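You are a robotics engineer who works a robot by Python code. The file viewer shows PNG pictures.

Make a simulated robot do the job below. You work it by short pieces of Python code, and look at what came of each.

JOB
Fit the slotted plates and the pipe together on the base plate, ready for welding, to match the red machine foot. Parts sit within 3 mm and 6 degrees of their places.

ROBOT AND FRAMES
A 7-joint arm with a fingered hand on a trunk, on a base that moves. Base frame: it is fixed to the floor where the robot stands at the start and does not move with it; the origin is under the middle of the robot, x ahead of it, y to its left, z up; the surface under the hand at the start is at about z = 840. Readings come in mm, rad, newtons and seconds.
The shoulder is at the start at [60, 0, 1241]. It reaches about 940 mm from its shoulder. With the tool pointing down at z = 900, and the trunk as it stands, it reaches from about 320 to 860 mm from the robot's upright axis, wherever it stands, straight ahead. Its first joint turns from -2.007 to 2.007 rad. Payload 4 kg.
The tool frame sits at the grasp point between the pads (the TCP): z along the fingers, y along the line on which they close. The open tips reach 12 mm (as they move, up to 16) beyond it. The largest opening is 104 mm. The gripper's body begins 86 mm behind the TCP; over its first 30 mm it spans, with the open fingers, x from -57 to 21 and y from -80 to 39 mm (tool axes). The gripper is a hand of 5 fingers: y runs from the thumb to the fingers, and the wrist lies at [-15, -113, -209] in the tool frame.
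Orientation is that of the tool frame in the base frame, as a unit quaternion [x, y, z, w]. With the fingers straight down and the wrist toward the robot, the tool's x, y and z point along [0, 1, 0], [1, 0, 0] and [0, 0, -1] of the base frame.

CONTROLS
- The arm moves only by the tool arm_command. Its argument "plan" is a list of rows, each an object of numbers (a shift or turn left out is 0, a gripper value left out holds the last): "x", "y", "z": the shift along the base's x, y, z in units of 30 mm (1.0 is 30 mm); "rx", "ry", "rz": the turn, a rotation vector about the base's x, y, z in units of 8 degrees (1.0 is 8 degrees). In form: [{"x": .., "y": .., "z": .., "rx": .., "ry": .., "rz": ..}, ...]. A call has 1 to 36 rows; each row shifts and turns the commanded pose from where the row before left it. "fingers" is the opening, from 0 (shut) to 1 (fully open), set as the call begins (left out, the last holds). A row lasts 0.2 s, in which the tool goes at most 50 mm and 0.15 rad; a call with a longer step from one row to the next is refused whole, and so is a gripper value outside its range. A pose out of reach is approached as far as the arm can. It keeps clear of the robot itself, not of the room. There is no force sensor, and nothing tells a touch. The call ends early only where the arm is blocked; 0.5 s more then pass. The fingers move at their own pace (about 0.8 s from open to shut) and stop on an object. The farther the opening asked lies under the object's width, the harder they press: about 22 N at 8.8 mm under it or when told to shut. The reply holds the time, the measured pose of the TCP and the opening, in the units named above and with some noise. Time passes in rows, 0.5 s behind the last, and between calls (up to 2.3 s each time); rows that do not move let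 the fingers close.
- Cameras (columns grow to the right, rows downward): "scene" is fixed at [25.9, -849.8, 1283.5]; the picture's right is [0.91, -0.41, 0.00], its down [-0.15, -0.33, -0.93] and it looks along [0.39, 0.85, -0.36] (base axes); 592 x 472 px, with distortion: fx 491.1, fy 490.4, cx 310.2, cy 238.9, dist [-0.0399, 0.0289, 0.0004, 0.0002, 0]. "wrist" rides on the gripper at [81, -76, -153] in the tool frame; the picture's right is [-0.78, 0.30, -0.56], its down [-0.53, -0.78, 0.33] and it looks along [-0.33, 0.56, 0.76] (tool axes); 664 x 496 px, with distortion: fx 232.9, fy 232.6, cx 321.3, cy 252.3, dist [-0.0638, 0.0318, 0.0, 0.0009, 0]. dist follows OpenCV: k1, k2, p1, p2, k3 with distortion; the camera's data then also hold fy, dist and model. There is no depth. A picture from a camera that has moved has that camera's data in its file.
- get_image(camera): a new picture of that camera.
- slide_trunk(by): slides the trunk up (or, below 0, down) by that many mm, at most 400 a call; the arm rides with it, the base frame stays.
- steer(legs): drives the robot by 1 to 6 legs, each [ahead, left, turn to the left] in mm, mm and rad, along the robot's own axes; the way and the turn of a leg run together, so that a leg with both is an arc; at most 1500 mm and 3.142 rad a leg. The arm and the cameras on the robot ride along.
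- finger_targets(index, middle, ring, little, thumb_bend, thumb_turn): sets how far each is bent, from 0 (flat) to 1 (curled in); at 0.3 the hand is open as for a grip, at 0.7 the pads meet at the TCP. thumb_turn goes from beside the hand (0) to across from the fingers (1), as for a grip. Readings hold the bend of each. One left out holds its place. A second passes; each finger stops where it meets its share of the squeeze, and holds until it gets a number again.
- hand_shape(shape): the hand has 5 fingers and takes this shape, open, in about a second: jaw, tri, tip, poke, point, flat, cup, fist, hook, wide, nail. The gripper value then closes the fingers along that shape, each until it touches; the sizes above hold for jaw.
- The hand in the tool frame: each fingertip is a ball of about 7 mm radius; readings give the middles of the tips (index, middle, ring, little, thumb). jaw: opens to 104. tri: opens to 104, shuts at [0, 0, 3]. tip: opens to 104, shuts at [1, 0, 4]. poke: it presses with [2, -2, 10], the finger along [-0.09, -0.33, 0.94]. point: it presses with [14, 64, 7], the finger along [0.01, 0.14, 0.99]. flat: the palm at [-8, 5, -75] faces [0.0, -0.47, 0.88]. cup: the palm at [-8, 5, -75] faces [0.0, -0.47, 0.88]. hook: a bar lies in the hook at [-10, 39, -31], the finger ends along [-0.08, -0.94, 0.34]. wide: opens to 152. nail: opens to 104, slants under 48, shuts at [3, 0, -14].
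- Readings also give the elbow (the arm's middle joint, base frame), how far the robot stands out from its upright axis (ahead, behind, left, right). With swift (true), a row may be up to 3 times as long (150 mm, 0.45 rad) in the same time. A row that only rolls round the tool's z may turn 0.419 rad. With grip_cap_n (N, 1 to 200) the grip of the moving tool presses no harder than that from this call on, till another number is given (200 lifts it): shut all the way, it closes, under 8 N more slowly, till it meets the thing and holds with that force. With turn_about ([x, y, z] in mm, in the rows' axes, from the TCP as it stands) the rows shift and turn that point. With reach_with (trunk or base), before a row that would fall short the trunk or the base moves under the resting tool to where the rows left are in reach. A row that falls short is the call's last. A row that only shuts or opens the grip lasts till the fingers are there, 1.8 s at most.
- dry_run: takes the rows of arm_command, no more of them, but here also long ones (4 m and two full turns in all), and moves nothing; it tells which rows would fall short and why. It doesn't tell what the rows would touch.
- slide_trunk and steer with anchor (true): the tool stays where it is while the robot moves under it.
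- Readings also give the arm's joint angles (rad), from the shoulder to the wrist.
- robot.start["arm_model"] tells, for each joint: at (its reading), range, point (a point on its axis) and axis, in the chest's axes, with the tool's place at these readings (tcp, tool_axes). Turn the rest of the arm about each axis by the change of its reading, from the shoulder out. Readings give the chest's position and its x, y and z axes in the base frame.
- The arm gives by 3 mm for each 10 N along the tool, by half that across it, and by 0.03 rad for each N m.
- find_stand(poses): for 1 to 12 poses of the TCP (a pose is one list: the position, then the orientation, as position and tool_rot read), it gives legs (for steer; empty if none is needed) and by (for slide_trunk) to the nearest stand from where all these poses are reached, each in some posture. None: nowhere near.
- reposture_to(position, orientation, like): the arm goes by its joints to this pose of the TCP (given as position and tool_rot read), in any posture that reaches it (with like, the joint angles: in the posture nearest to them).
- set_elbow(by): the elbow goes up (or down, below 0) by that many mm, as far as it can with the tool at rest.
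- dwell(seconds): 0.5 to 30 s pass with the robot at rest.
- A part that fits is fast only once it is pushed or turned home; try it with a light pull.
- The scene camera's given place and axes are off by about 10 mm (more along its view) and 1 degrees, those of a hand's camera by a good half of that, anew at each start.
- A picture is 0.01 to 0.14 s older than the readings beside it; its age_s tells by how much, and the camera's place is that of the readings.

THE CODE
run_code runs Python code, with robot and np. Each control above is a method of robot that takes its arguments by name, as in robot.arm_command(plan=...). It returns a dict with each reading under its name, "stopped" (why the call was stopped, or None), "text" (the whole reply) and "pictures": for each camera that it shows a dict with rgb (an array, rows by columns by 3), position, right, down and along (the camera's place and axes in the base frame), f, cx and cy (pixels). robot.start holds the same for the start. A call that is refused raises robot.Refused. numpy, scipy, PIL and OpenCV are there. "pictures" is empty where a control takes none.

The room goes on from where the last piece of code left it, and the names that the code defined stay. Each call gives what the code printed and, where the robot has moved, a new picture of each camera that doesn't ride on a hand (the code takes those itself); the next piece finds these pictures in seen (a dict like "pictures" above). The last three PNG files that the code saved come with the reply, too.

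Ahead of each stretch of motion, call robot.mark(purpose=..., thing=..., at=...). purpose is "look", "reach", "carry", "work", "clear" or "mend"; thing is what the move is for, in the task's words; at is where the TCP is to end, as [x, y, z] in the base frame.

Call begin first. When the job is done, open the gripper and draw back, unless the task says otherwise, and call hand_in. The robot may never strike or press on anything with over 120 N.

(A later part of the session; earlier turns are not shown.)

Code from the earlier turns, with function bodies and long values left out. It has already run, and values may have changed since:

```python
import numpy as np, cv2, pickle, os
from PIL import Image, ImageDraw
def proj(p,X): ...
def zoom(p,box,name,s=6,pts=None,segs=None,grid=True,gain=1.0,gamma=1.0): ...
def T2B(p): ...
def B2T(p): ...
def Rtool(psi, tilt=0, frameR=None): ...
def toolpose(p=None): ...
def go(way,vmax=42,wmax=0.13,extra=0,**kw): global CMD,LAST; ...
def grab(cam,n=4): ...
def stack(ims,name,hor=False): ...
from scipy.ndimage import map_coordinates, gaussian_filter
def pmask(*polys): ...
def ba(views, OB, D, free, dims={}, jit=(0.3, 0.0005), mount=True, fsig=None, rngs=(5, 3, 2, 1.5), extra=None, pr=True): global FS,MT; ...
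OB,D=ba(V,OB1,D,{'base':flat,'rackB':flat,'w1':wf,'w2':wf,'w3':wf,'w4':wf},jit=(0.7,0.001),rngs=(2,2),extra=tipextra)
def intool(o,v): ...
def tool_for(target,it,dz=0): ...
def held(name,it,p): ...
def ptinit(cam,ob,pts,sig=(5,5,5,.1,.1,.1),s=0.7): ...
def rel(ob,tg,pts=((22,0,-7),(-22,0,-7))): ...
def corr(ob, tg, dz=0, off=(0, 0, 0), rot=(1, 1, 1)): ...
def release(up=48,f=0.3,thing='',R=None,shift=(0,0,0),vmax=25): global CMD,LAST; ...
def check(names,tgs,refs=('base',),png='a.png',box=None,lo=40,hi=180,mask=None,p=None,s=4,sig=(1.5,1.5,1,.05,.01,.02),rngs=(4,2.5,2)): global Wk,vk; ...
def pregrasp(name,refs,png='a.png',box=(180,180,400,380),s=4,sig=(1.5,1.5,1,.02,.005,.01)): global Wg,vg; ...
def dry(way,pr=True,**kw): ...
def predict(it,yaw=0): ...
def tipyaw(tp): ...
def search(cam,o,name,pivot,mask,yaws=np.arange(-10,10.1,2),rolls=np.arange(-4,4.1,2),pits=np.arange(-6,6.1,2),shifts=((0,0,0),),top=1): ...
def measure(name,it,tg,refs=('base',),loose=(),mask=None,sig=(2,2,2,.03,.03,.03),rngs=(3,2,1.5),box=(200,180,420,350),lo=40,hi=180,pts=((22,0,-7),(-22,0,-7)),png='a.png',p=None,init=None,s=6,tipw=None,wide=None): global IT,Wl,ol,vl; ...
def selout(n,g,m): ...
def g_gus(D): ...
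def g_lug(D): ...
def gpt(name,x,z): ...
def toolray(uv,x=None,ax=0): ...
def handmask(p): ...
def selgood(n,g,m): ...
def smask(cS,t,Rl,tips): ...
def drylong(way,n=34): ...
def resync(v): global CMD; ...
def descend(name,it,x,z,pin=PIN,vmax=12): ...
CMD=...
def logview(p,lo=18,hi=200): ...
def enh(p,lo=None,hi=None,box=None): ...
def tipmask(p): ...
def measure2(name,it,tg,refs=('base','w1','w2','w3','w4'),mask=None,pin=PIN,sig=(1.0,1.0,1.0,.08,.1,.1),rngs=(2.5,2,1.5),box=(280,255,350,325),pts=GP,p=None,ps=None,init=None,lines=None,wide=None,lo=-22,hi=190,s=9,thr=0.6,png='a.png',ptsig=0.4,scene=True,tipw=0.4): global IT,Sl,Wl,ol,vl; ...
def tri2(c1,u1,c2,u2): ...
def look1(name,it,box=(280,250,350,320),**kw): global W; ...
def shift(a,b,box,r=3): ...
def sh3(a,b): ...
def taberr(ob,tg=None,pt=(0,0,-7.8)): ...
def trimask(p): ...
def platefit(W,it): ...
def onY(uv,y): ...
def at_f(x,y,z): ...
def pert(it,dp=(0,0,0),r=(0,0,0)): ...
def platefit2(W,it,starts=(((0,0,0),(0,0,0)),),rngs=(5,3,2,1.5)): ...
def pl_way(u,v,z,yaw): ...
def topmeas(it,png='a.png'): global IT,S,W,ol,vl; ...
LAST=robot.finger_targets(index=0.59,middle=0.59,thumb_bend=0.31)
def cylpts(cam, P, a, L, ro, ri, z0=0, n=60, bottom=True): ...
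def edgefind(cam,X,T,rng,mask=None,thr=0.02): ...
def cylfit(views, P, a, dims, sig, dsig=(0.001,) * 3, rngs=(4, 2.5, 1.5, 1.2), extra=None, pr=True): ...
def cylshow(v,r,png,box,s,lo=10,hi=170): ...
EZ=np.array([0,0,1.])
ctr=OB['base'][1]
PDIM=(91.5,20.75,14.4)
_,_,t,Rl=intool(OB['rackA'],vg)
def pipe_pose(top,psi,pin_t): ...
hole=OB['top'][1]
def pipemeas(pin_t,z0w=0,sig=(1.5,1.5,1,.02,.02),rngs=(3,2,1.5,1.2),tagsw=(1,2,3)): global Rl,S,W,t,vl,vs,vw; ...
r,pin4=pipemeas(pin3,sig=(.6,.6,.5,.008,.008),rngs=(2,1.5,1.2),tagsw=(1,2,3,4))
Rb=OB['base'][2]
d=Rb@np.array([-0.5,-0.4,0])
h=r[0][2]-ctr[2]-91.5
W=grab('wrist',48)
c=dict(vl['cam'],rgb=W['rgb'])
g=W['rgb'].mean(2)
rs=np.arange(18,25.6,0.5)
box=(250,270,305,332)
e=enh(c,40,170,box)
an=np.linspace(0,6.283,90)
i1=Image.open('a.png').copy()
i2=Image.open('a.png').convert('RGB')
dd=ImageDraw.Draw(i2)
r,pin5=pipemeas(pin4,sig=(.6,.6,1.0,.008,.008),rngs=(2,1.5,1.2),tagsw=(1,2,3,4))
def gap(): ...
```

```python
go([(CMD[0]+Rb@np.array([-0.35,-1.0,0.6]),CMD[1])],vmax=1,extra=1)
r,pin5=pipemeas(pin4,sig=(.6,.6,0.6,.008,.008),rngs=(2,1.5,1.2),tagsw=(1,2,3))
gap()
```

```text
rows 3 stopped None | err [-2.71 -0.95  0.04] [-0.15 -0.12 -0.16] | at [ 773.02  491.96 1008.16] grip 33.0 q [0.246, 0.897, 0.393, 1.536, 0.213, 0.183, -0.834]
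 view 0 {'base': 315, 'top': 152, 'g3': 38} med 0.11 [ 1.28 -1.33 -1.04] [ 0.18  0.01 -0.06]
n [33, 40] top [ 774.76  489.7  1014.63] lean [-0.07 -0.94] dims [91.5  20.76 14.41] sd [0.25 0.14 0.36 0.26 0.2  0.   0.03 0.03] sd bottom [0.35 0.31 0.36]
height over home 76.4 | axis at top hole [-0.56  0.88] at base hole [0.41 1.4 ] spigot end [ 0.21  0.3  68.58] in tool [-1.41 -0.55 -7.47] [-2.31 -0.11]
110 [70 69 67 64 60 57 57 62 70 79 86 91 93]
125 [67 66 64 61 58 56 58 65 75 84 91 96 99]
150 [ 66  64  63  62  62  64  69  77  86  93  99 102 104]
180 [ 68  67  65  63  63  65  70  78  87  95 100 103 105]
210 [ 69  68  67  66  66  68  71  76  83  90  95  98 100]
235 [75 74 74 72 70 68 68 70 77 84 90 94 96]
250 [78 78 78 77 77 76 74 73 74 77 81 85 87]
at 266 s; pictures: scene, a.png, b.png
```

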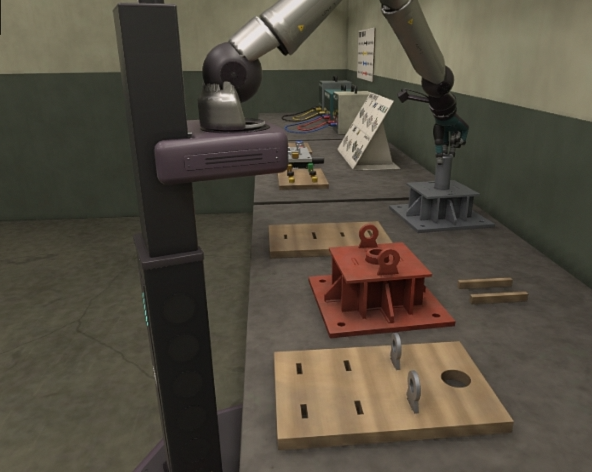

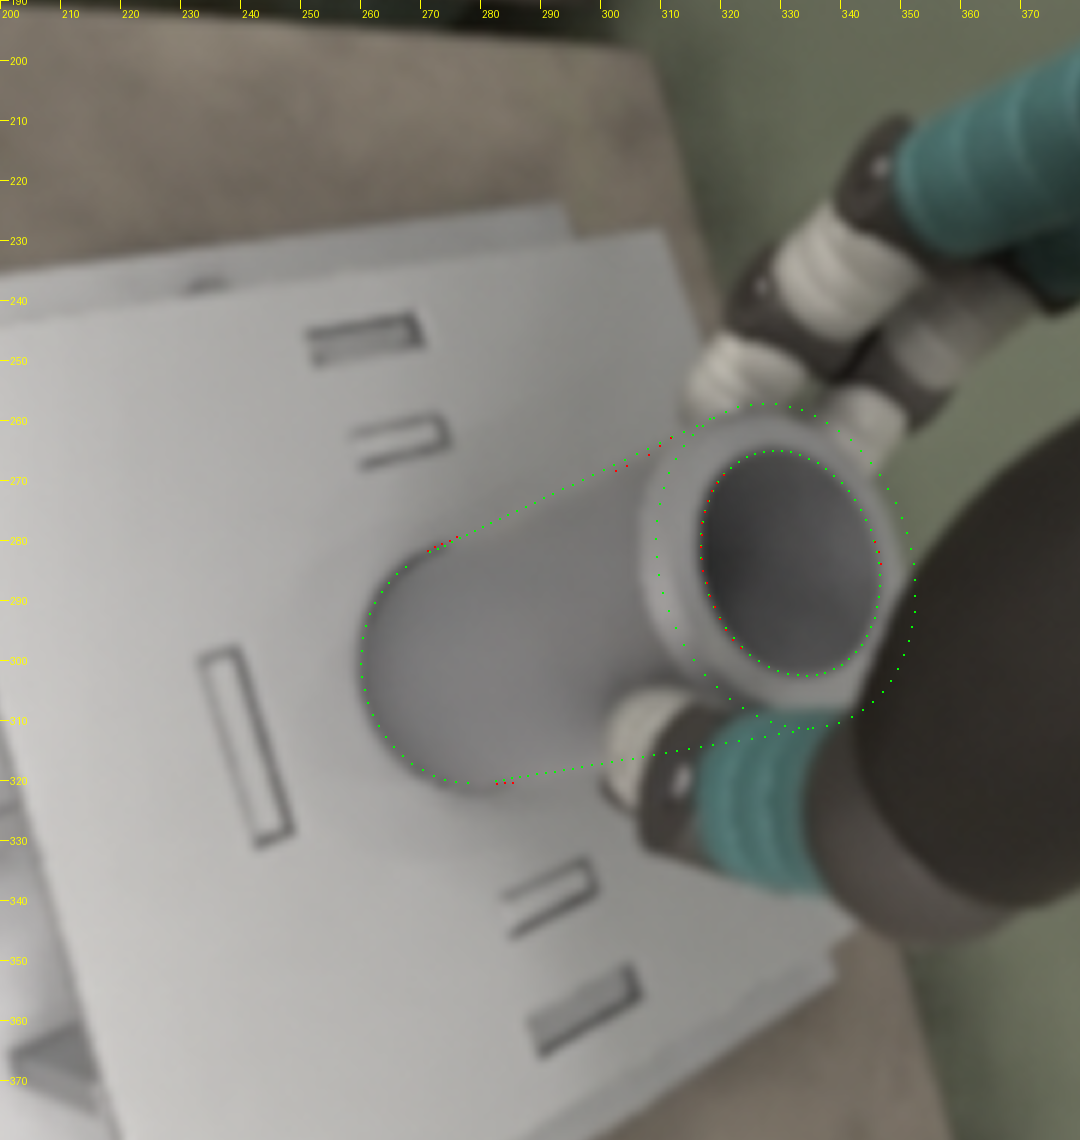

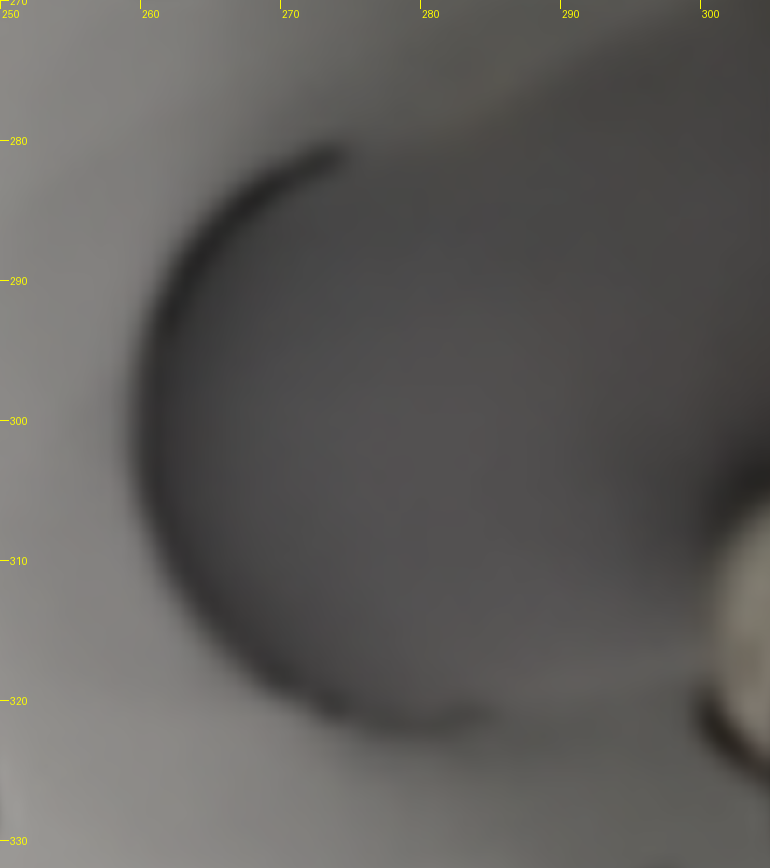

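```python
robot.mark(purpose='carry',thing='pipe',at=(CMD[0]-[0,0,73]).round().tolist())
d=Rb@np.array([0.1,0.3,0])
go([(CMD[0]+d+[0,0,-4.0],CMD[1])],vmax=1.3,extra=1)
r,pin5=pipemeas(pin4,sig=(.6,.6,0.8,.008,.008),rngs=(2,1.5,1.2),tagsw=(1,2,3))
gap()
```

```text
rows 6 stopped None | err [-3.13 -1.92 -1.24] [-0.07 -0.18 -0.08] | at [ 772.66  491.31 1002.88] grip 32.6 q [0.251, 0.902, 0.396, 1.539, 0.211, 0.175, -0.838]
 view 0 {'base': 317, 'top': 157, 'g3': 38} med 0.13 [ 1.31 -1.43  1.16] [ 0.16  0.05 -0.13]
n [42, 41] top [ 773.88  488.46 1011.62] lean [ 0.04 -0.29] dims [91.5  20.75 14.41] sd [0.26 0.14 0.38 0.26 0.19 0.   0.03 0.03] sd bottom [0.33 0.27 0.38]
height over home 73.4 | axis at top hole [-1.86 -1.3 ] at base hole [-1.13 -1.61] spigot end [-1.11 -1.95 65.56] in tool [-1.24 -1.08 -7.63] [-1.96  0.53]
110 [70 69 68 66 63 60 61 66 74 81 87 91 94]
125 [ 66  65  63  61  60  60  64  70  79  87  93  97 100]
150 [ 65  63  62  60  60  62  68  76  85  92  98 101 103]
180 [ 68  67  66  65  64  65  69  76  85  93  99 102 104]
210 [ 71  70  69  69  68  69  71  76  82  88  94  97 100]
235 [75 75 74 72 71 70 70 72 76 82 87 91 93]
250 [79 78 78 77 77 76 76 76 77 79 81 83 84]
at 268 s; pictures: scene, a.png, b.png
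```

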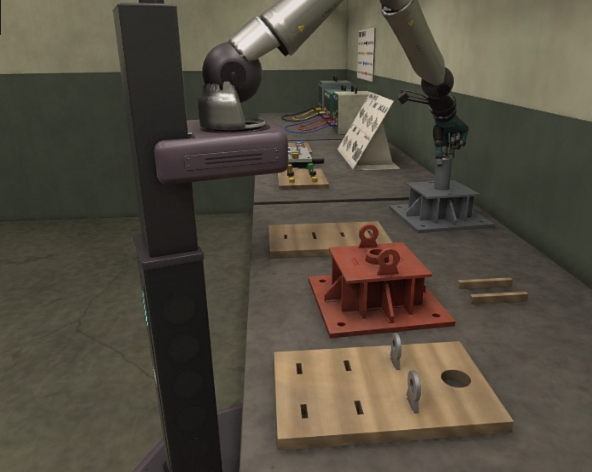

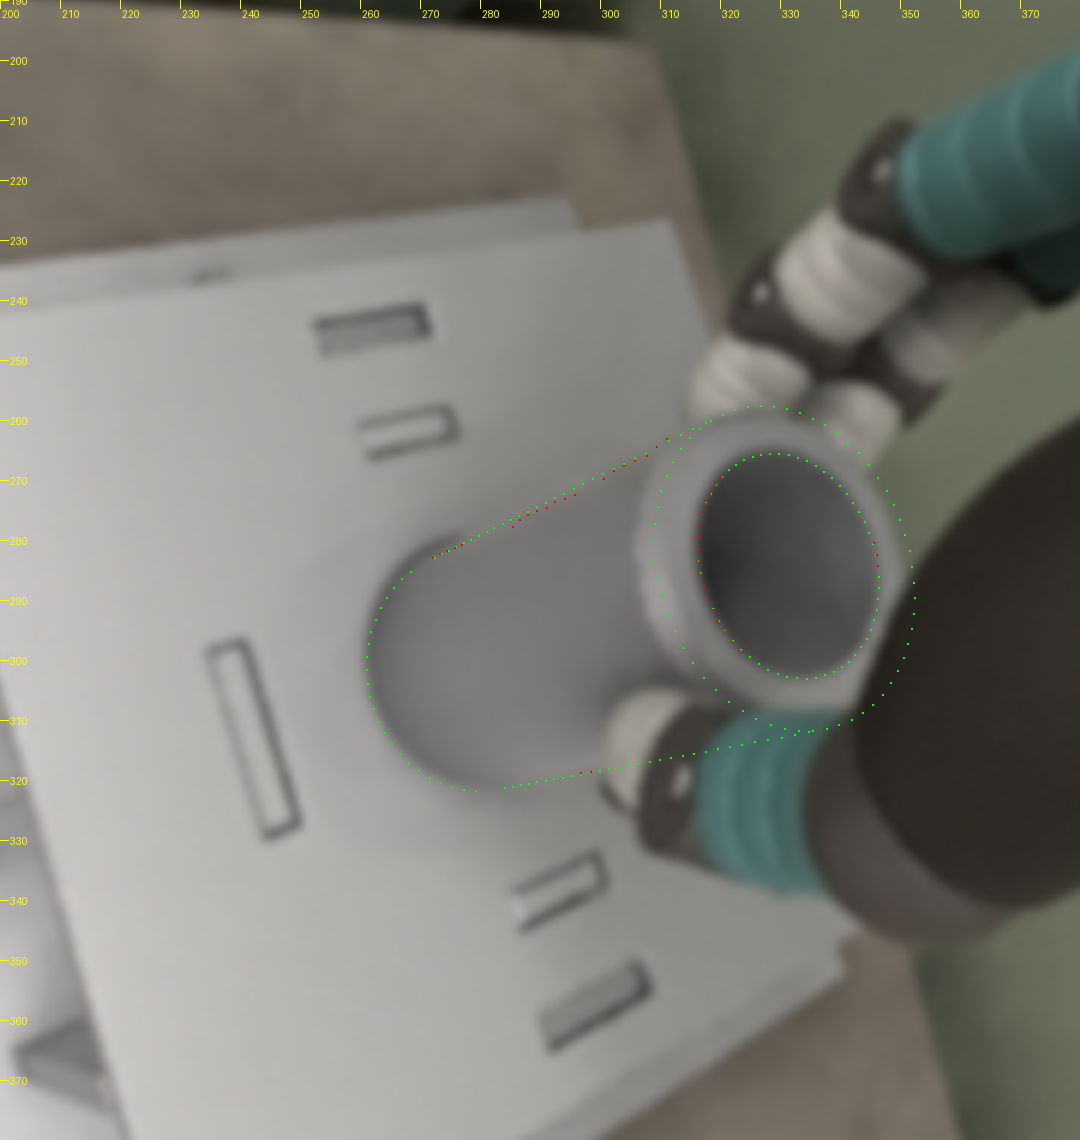

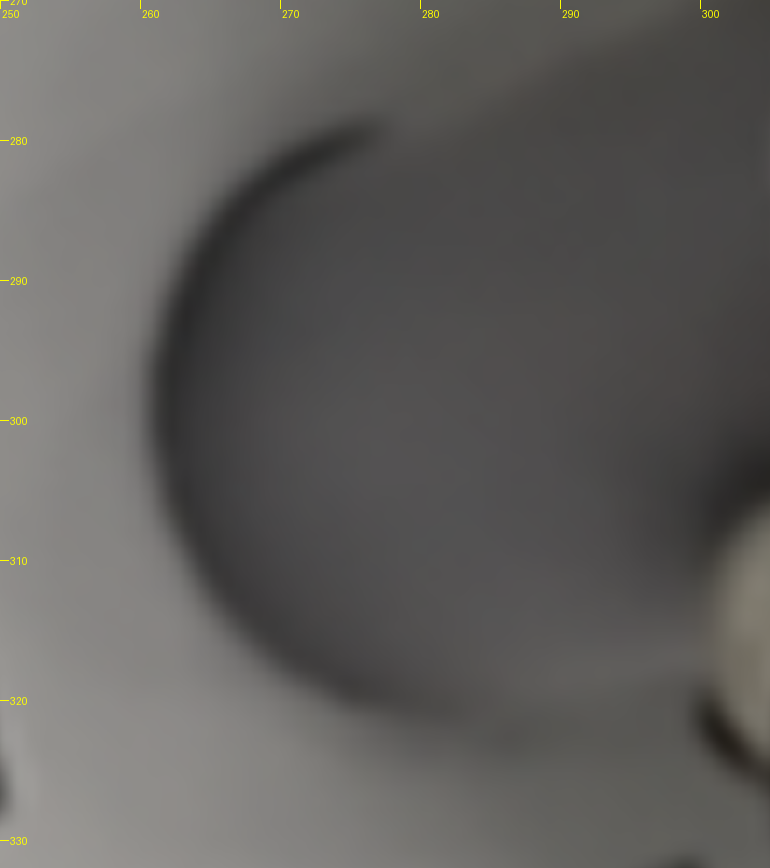

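```python
d=Rb@np.array([0.9,1.5,0])
go([(CMD[0]+d+[0,0,-10],CMD[1]),(CMD[0]+d+[0,0,-62.0],CMD[1])],vmax=8,extra=1)
r,pin6=pipemeas(pin4,sig=(.8,.8,1.0,.008,.008),rngs=(2,1.5,1.2),tagsw=(1,2,3))
print(LAST['fingertips'])
```

```text
rows 11 stopped None | err [-2.96 -1.24  0.31] [-0.17 -0.16 -0.2 ] | at [773.57 493.57 942.43] grip 32.0 q [0.26, 1.052, 0.419, 1.499, 0.18, 0.08, -0.873]
 view 0 {'base': 239, 'top': 131, 'g3': 68} med 0.08 [ 1.72 -1.35 -0.43] [ 0.2   0.11 -0.02]
n [23, 0] top [775.11 491.16 949.23] lean [ 0.28 -0.3 ] dims [91.5  20.75 14.41] sd [0.51 0.18 0.65 0.41 0.43 0.   0.03 0.03] sd bottom [0.93 0.75 0.65]
height over home 11.0 | axis at top hole [-0.45  0.96] at base hole [-0.03  0.7 ] spigot end [-0.02  0.68  3.17] in tool [-1.27 -1.02 -7.39] [-2.13  0.57]
[[8.2, 22.7, 3.7], [-7.8, 21.7, 3.5], [-24.5, -3.4, -65.6], [-37.5, -4.7, -70.9], [0.3, -26.9, 2.5]]
at 270 s; pictures: scene, a.png, b.png
```

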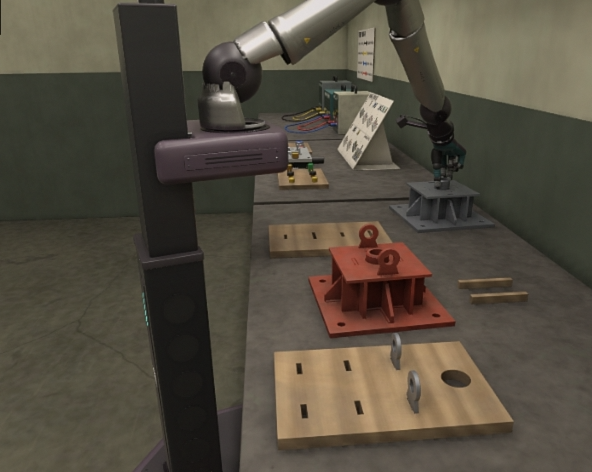

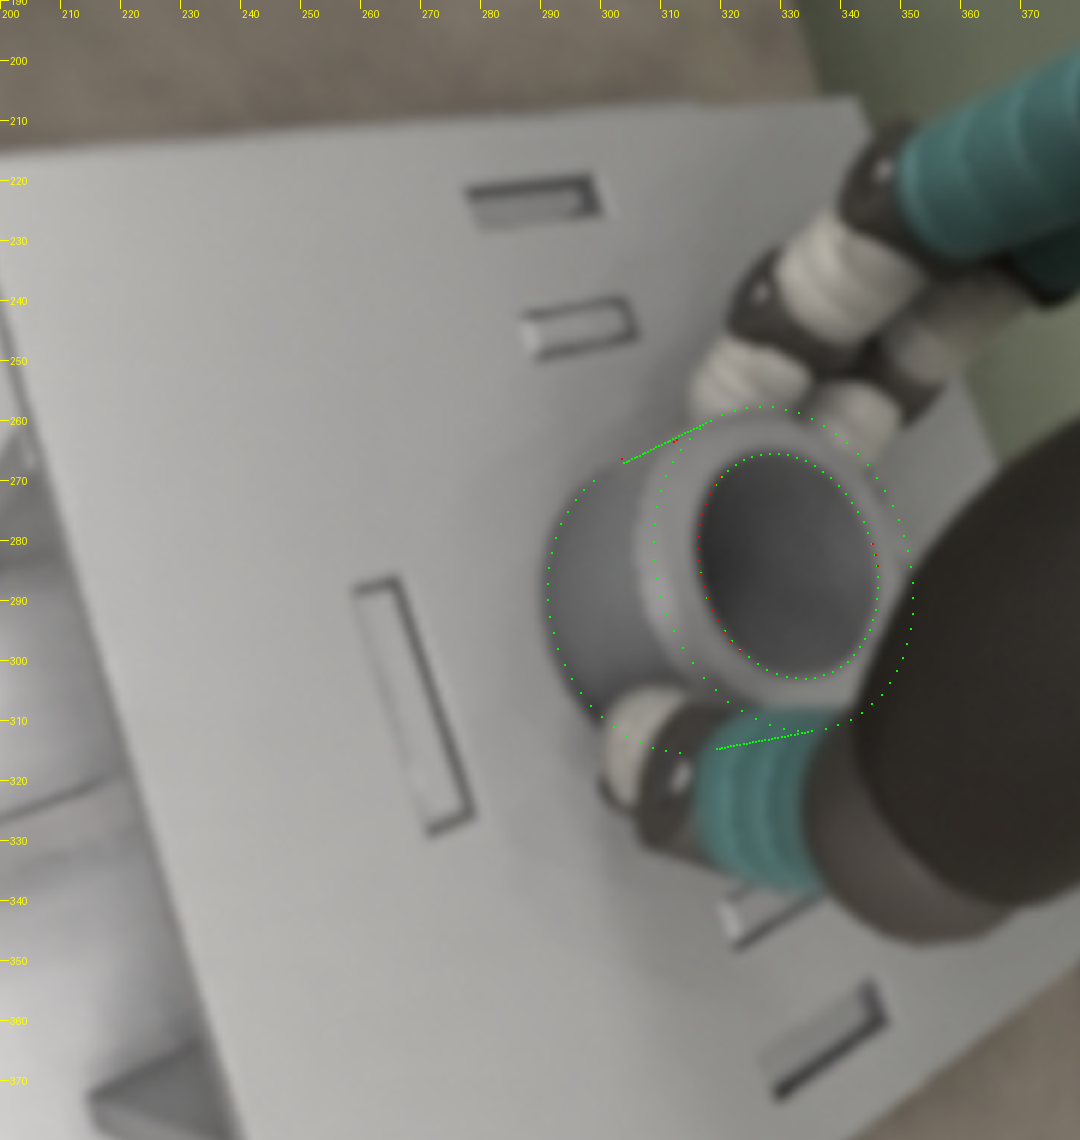

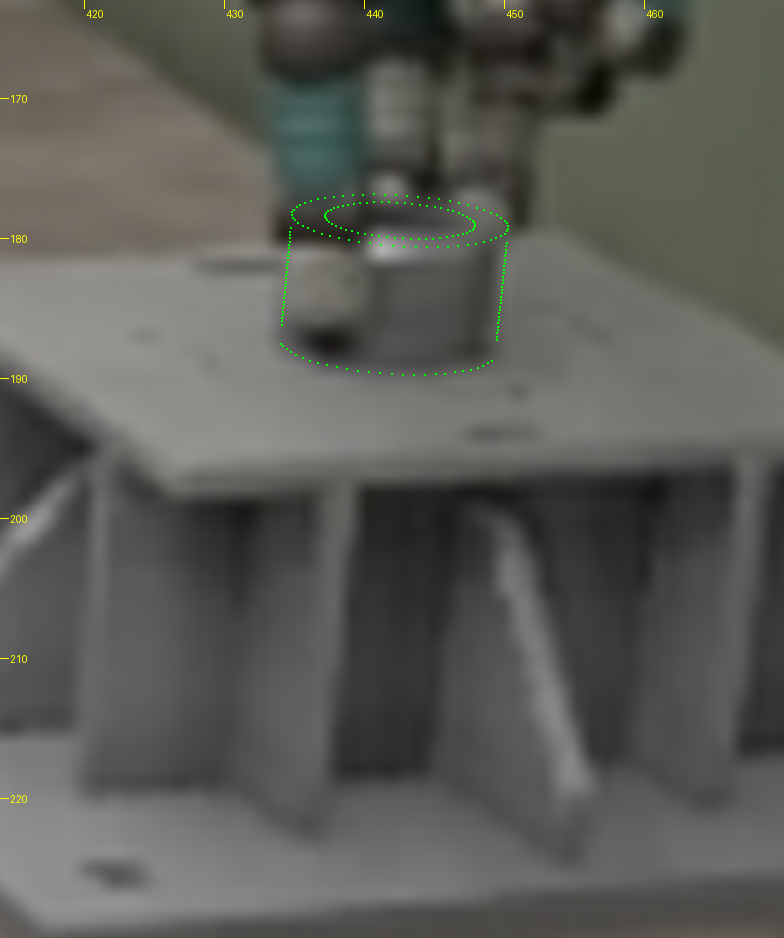

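```python
d=Rb@np.array([0.1,-0.35,0])
go([(CMD[0]+d+[0,0,-6.2],CMD[1])],vmax=1.6,extra=1)
r,pin7=pipemeas(pin6,sig=(.8,.8,1.5,.008,.008),rngs=(2,1.5,1.2),tagsw=(1,))
print(LAST['fingertips'],'tcp z',t[2])
```

```text
rows 7 stopped None | err [-2.58 -2.52  2.76] [-0.28  0.01 -0.23] | at [774.09 491.95 938.68] grip 32.0 q [0.26, 1.065, 0.417, 1.494, 0.176, 0.079, -0.874]
 view 0 {'base': 318, 'top': 219, 'g3': 54} med 0.12 [ 1.16 -1.51 -1.23] [0.37 0.2  0.04]
n [22, 0] top [774.4  489.9  944.78] lean [ 0.43 -0.4 ] dims [91.5  20.75 14.41] sd [0.54 0.19 0.73 0.41 0.44 0.   0.03 0.03] sd bottom [0.93 0.77 0.73]
height over home 6.5 | axis at top hole [-1.33 -0.21] at base hole [-1.08 -0.32] spigot end [-1.09 -0.31 -1.28] in tool [-0.94 -1.34 -7.65] [-2.07  0.46]
[[8.2, 22.7, 3.7], [-7.8, 21.7, 3.5], [-24.5, -3.4, -65.6], [-37.5, -4.7, -70.9], [0.9, -27.5, 3.8]] tcp z 937.1170533293756
at 272 s; pictures: scene, a.png, b.png
```

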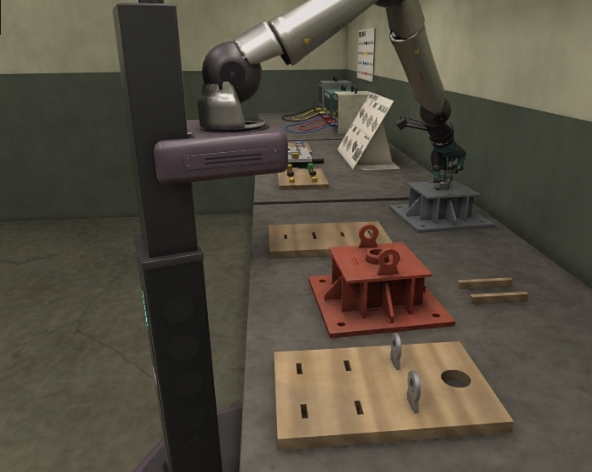

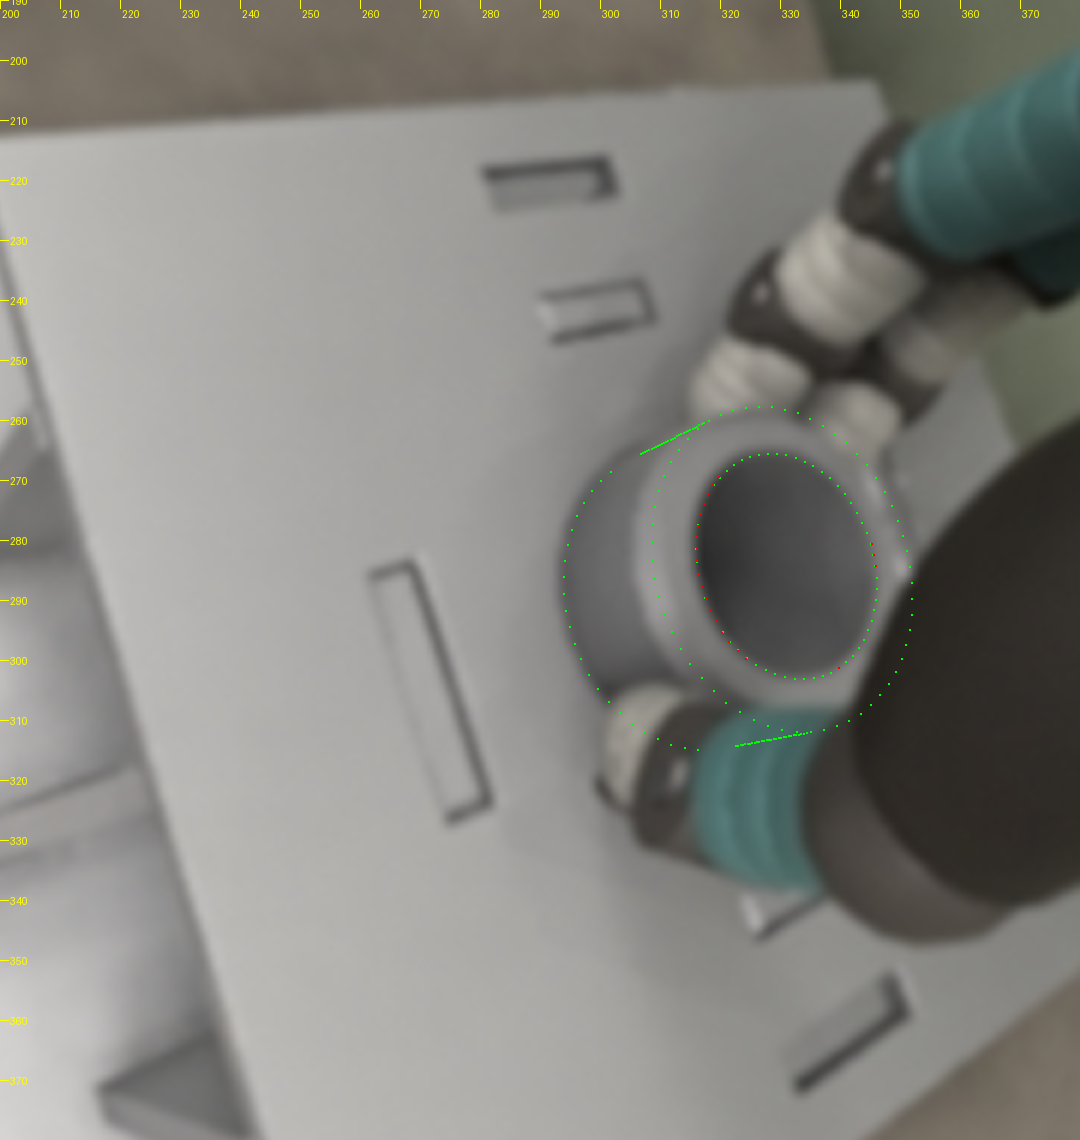

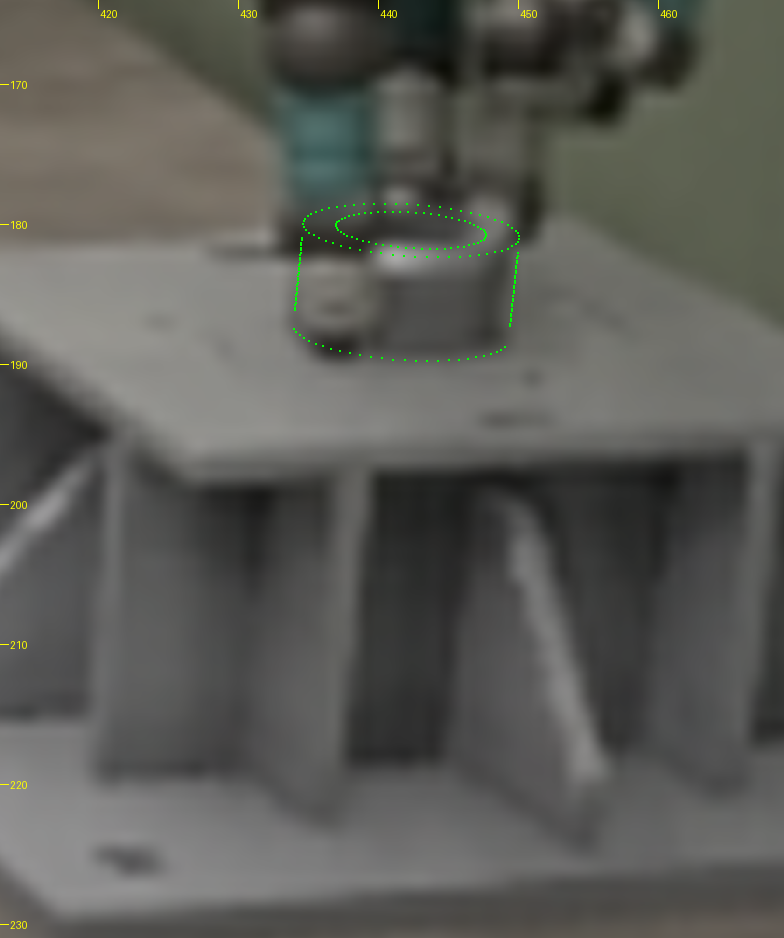

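```python
LAST=robot.arm_command(plan=[{'x':0},{'x':0}],grip_cap_n=2.5); print(LAST['fingertips'],LAST['grip_width'])
W=grab('wrist',12); t0_,R0_=toolpose(W)
best=None
for dz in (0,3,6.5):
    m=trimask(W); vl=dict(p=W,mask=m|pmask([(290,255),(355,250),(355,325),(290,325)]),names=['base','top','g3']); ba([vl],OB,D,{},jit=(3,0.004),mount=False,rngs=(8,5,3,1.5),pr=False)
    vw=dict(cam=vl['cam'],mask=pmask([(345,285),(380,255),(380,340),(300,340),(300,303),(320,305),(343,305)]),tags=(1,),z0=75)
    r=cylfit([vw],ctr+[0,0,98-dz]+Rb@np.array([0.4,-0.4,0]),EZ,PDIM,(.7,.7,3,.002,.002),(.001,.03,.03),rngs=(2.5,2,1.5)); print(r[0][2]-ctr[2]-91.5)
cylshow(vw,r,'a.png',(260,230,380,350),8)
S=grab('scene',24); zoom(S,(415,160,480,205),'b.png',s=16,gamma=0.7,gain=1.2)
```

```text
[[8.3, 22.6, 4.5], [-7.9, 24.1, 4.1], [-24.3, -5.2, -63.9], [-37.3, -5.6, -68.7], [1.9, -28.5, 2.5]] 33.9
n [54] top [774.65 490.19 944.65] lean [ 0.01 -0.03] dims [91.5  20.75 14.41] sd [0.36 0.1  0.45 0.11 0.11 0.   0.03 0.03] sd bottom [0.42 0.21 0.45]
6.3851842909359675
n [54] top [774.71 490.19 944.57] lean [ 0.01 -0.03] dims [91.5  20.75 14.41] sd [0.36 0.1  0.45 0.11 0.11 0.   0.03 0.03] sd bottom [0.42 0.21 0.45]
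6.311954315105709
n [18] top [775.08 490.57 938.15] lean [-0.  0.] dims [91.5  20.75 14.4 ] sd [0.58 0.22 0.88 0.11 0.11 0.   0.03 0.03] sd bottom [0.61 0.29 0.88]
-0.10777099705774162
at 273 s; pictures: scene, a.png, b.png
```

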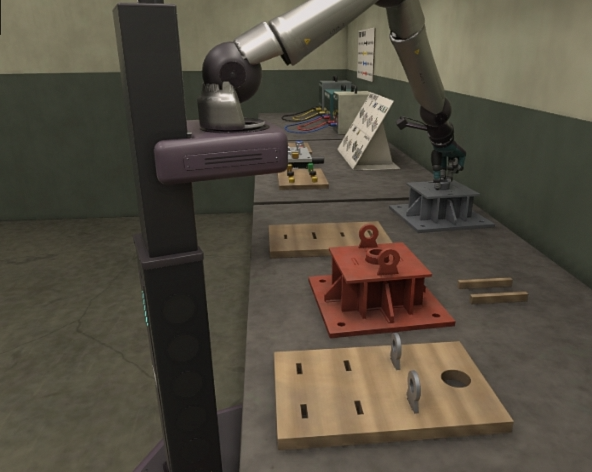

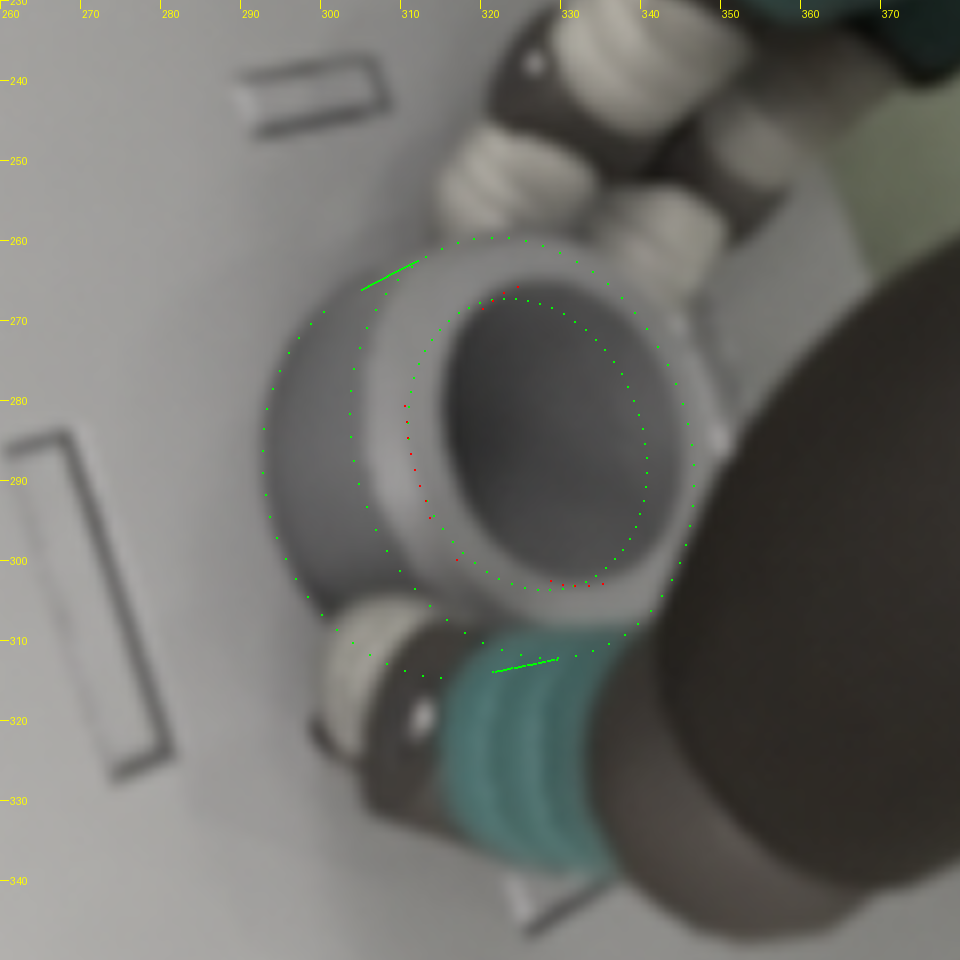

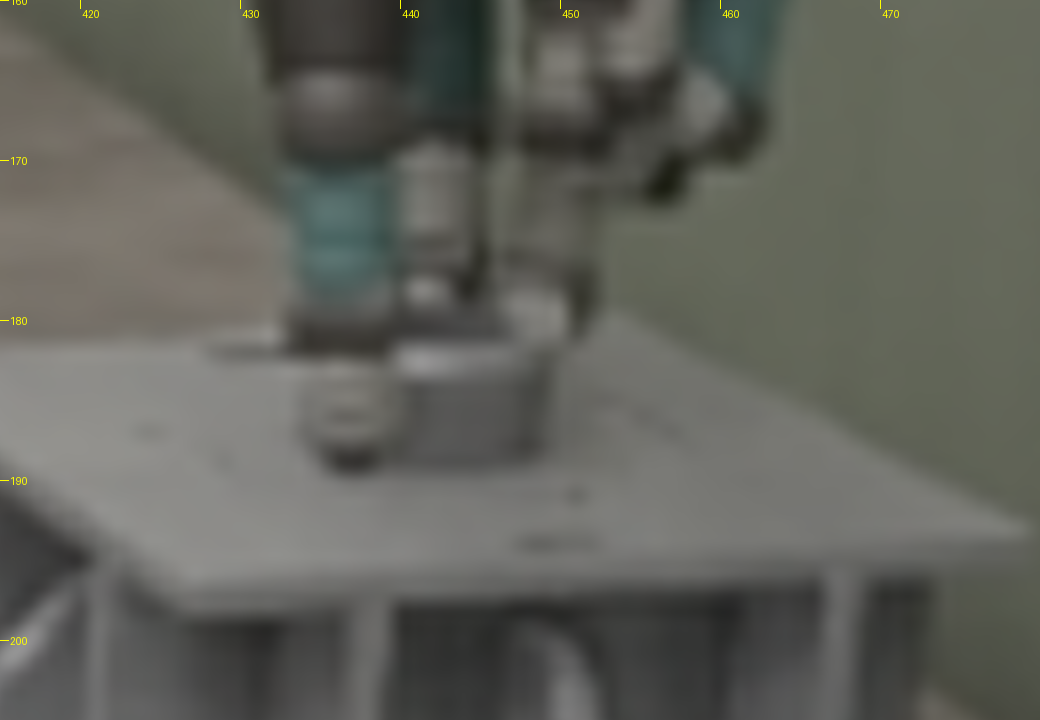

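```python
robot.mark(purpose='clear',thing='pipe',at=(CMD[0]+[0,0,3]).round().tolist())
go([(CMD[0]+[0,0,2.0],CMD[1])],vmax=1,fingers=0.52,grip_cap_n=12)
def pipeh():
    global W,vl,vw,t,Rl
    W=grab('wrist',16); m=trimask(W); vl=dict(p=W,mask=m|pmask([(280,245),(355,245),(355,325),(280,325)]),names=['base','top','g3']); ba([vl],OB,D,{},jit=(3,0.004),mount=False,rngs=(8,5,3,1.5),pr=False)
    _,_,t,Rl=intool(OB['base'],vl); best=None
    for dz in (0,2,4,6.5):
        v_=dict(cam=vl['cam'],mask=pmask([(345,285),(380,255),(380,340),(300,340),(300,309),(320,311),(343,308)]),tags=(1,),z0=75)
        r=cylfit([v_],ctr+[0,0,98-dz]+Rb@np.array([0.4,-0.4,0]),EZ,PDIM,(.7,.7,3,.002,.002),(.001,.03,.03),rngs=(2.5,2,1.5),pr=False); n=v_['M'][1].sum()
        if best is None or n>best[0]: best=(n,r,v_)
    n,r,vw=best; print('n',n,'height over home',round(r[0][2]-ctr[2]-91.5,2),'top',(r[0]-ctr)@Rb,'tips',((t+W['tips'][[0,1,4]]@Rl.T-ctr)@Rb).round(1).tolist())
    cylshow(vw,r,'a.png',(260,220,380,350),8); return r
r=pipeh()
S=grab('scene',24); zoom(S,(415,160,480,205),'b.png',s=16,gamma=0.7,gain=1.2)
```

```text
rows 4 stopped None | err [-1.79 -2.7   0.85] [-0.22 -0.08 -0.23] | at [774.87 491.77 938.77] grip 42.3 q [0.262, 1.065, 0.419, 1.492, 0.175, 0.079, -0.874]
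n 60 height over home 0.85 top [-0.13 -0.58 92.35] tips [[15.3, 26.4, 85.7], [26.0, 12.4, 86.4], [-20.0, -19.9, 86.4]]
at 275 s; pictures: scene, a.png, b.png
```

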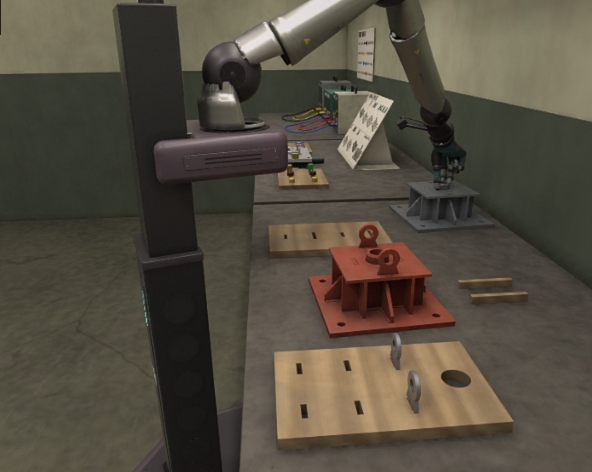

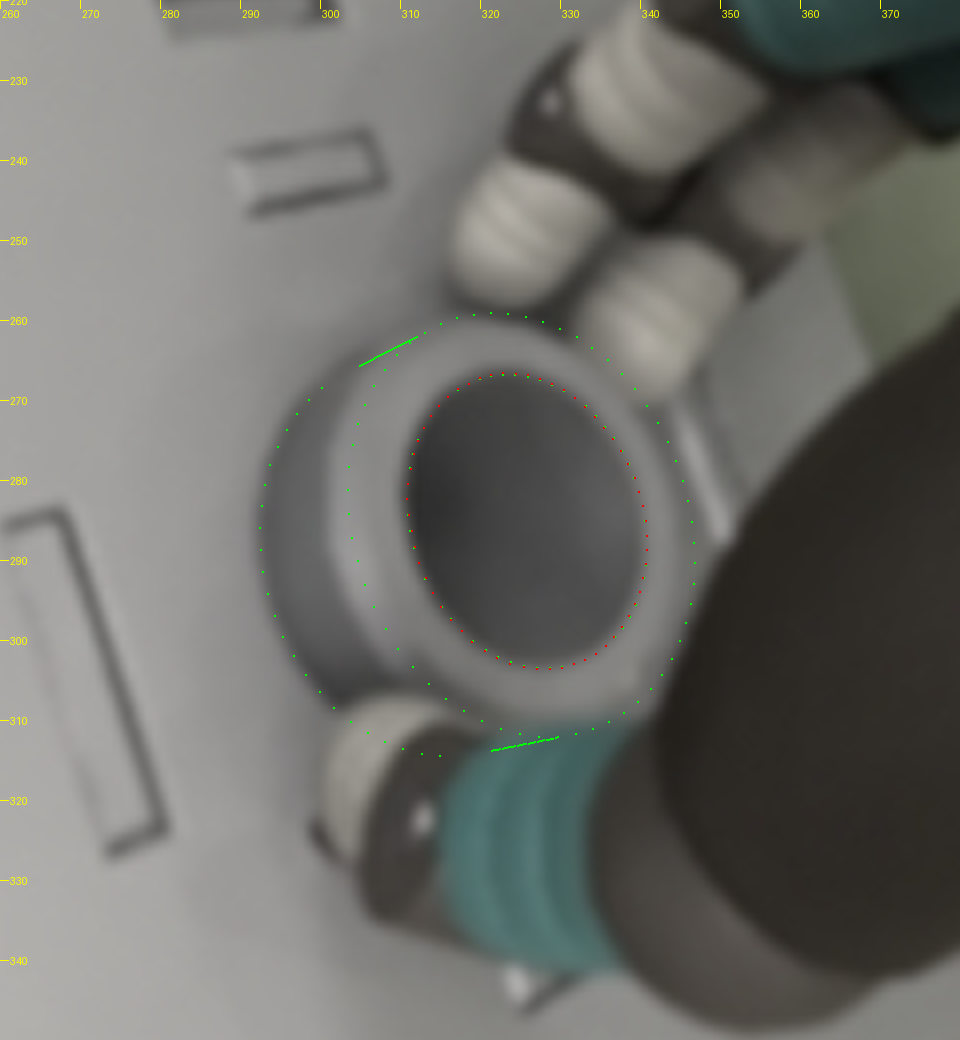

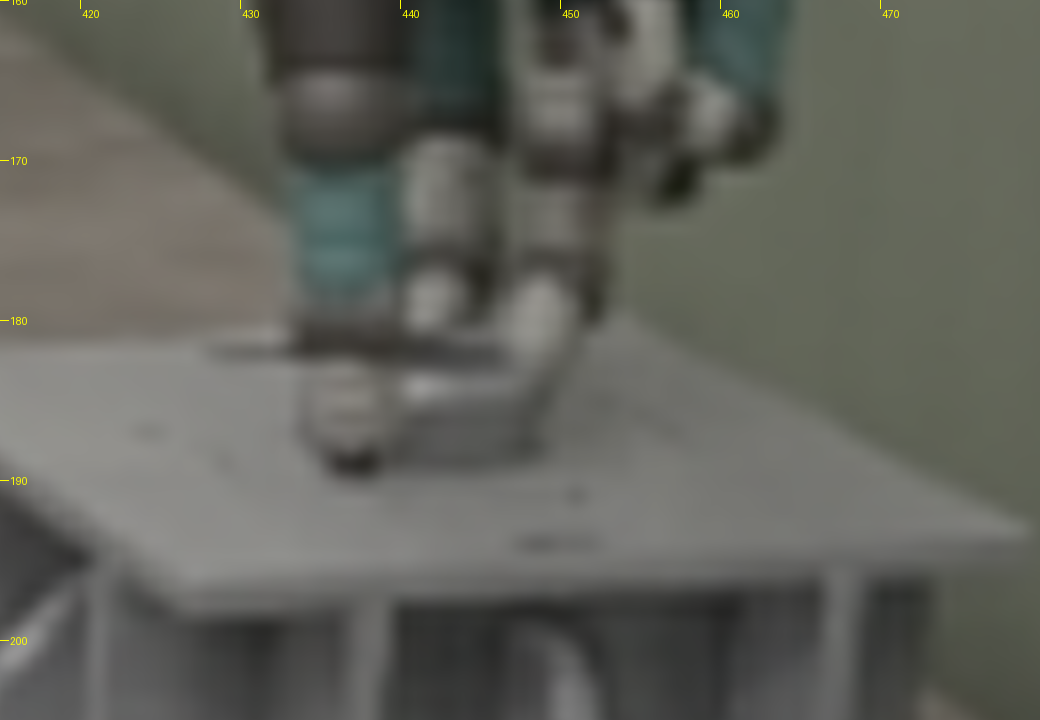

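```python
release(up=40,f=0.58,thing='pipe',vmax=20)
r=pipeh()
PINL=np.array([-0.3,-1.0,3.4]); ZL=12.0
Rg=Rtool(0,0); pg=gpt('l1',0,ZL)-Rg@PINL
reach=[(T2B(np.array([755,390,1005.])),Rtool(42,0)),(T2B(np.array([670,60,1025.])),Rtool(15,0)),(T2B(np.array([560,-150,1010.])),Rtool(2,0)),(pg+[0,0,85]+T2B(np.array([8,-2,0.])),Rg),(pg+[0,0,46],Rg)]
print(B2T(pg),B2T(OB['l1'][2][:,0]))
robot.mark(purpose='reach',thing='lifting lug',at=pg.round().tolist())
if abs(r[0][2]-ctr[2]-92)<1.5 and dry(reach):
    go(reach,fingers=0.23,grip_cap_n=10); print(LAST['fingertips'])
    handmask_tip=handmask; handmask=trimask
    it=pregrasp('l1',('rackA','l2'),box=(220,200,400,380),s=5,png='b.png')
    print('pinch in part',(PINL-it[0])@it[1])
```

```text
released None 60.5 [-1.58 -1.46 -0.57]
n 55 height over home 0.87 top [ 0.05 -0.39 92.37] tips [[21.9, 33.1, 127.0], [33.7, 19.9, 127.2], [-27.5, -26.2, 127.0]]
[ 470.88 -200.53  870.34] [ 0.  1. -0.]
22 every row is in reach
rows 22 stopped None | err [-4.91 -0.76 -1.73] [ 0.08 -0.02 -0.14] | at [ 465.97 -201.29  914.61] grip 25.8 q [1.962, 1.056, 0.442, 1.662, 0.634, 0.442, -1.995]
[[7.8, 18.7, 4.1], [-8.9, 19.7, 3.2], [-24.3, -6.2, -54.9], [-36.3, -7.9, -61.4], [-0.1, -20.2, 3.0]]
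 view 0 {'rackA': 186, 'l1': 61} med 0.04 [ 0.91 -1.27  0.94] [-0.05 -0.06 -0.09]
  l1 [ 469.74 -200.65  854.91] zyx [89.99  0.    0.05] sd [0.49 0.68 0.9  0.54 0.28 0.52]
in tool [ 2.12  2.74 60.79] [[1.0, -0.004, 0.001], [-0.004, -1.0, 0.002], [0.001, -0.002, -1.0]]
pinch in part [-2.45  3.88 57.38]
at 283 s; pictures: scene, a.png, b.png
```

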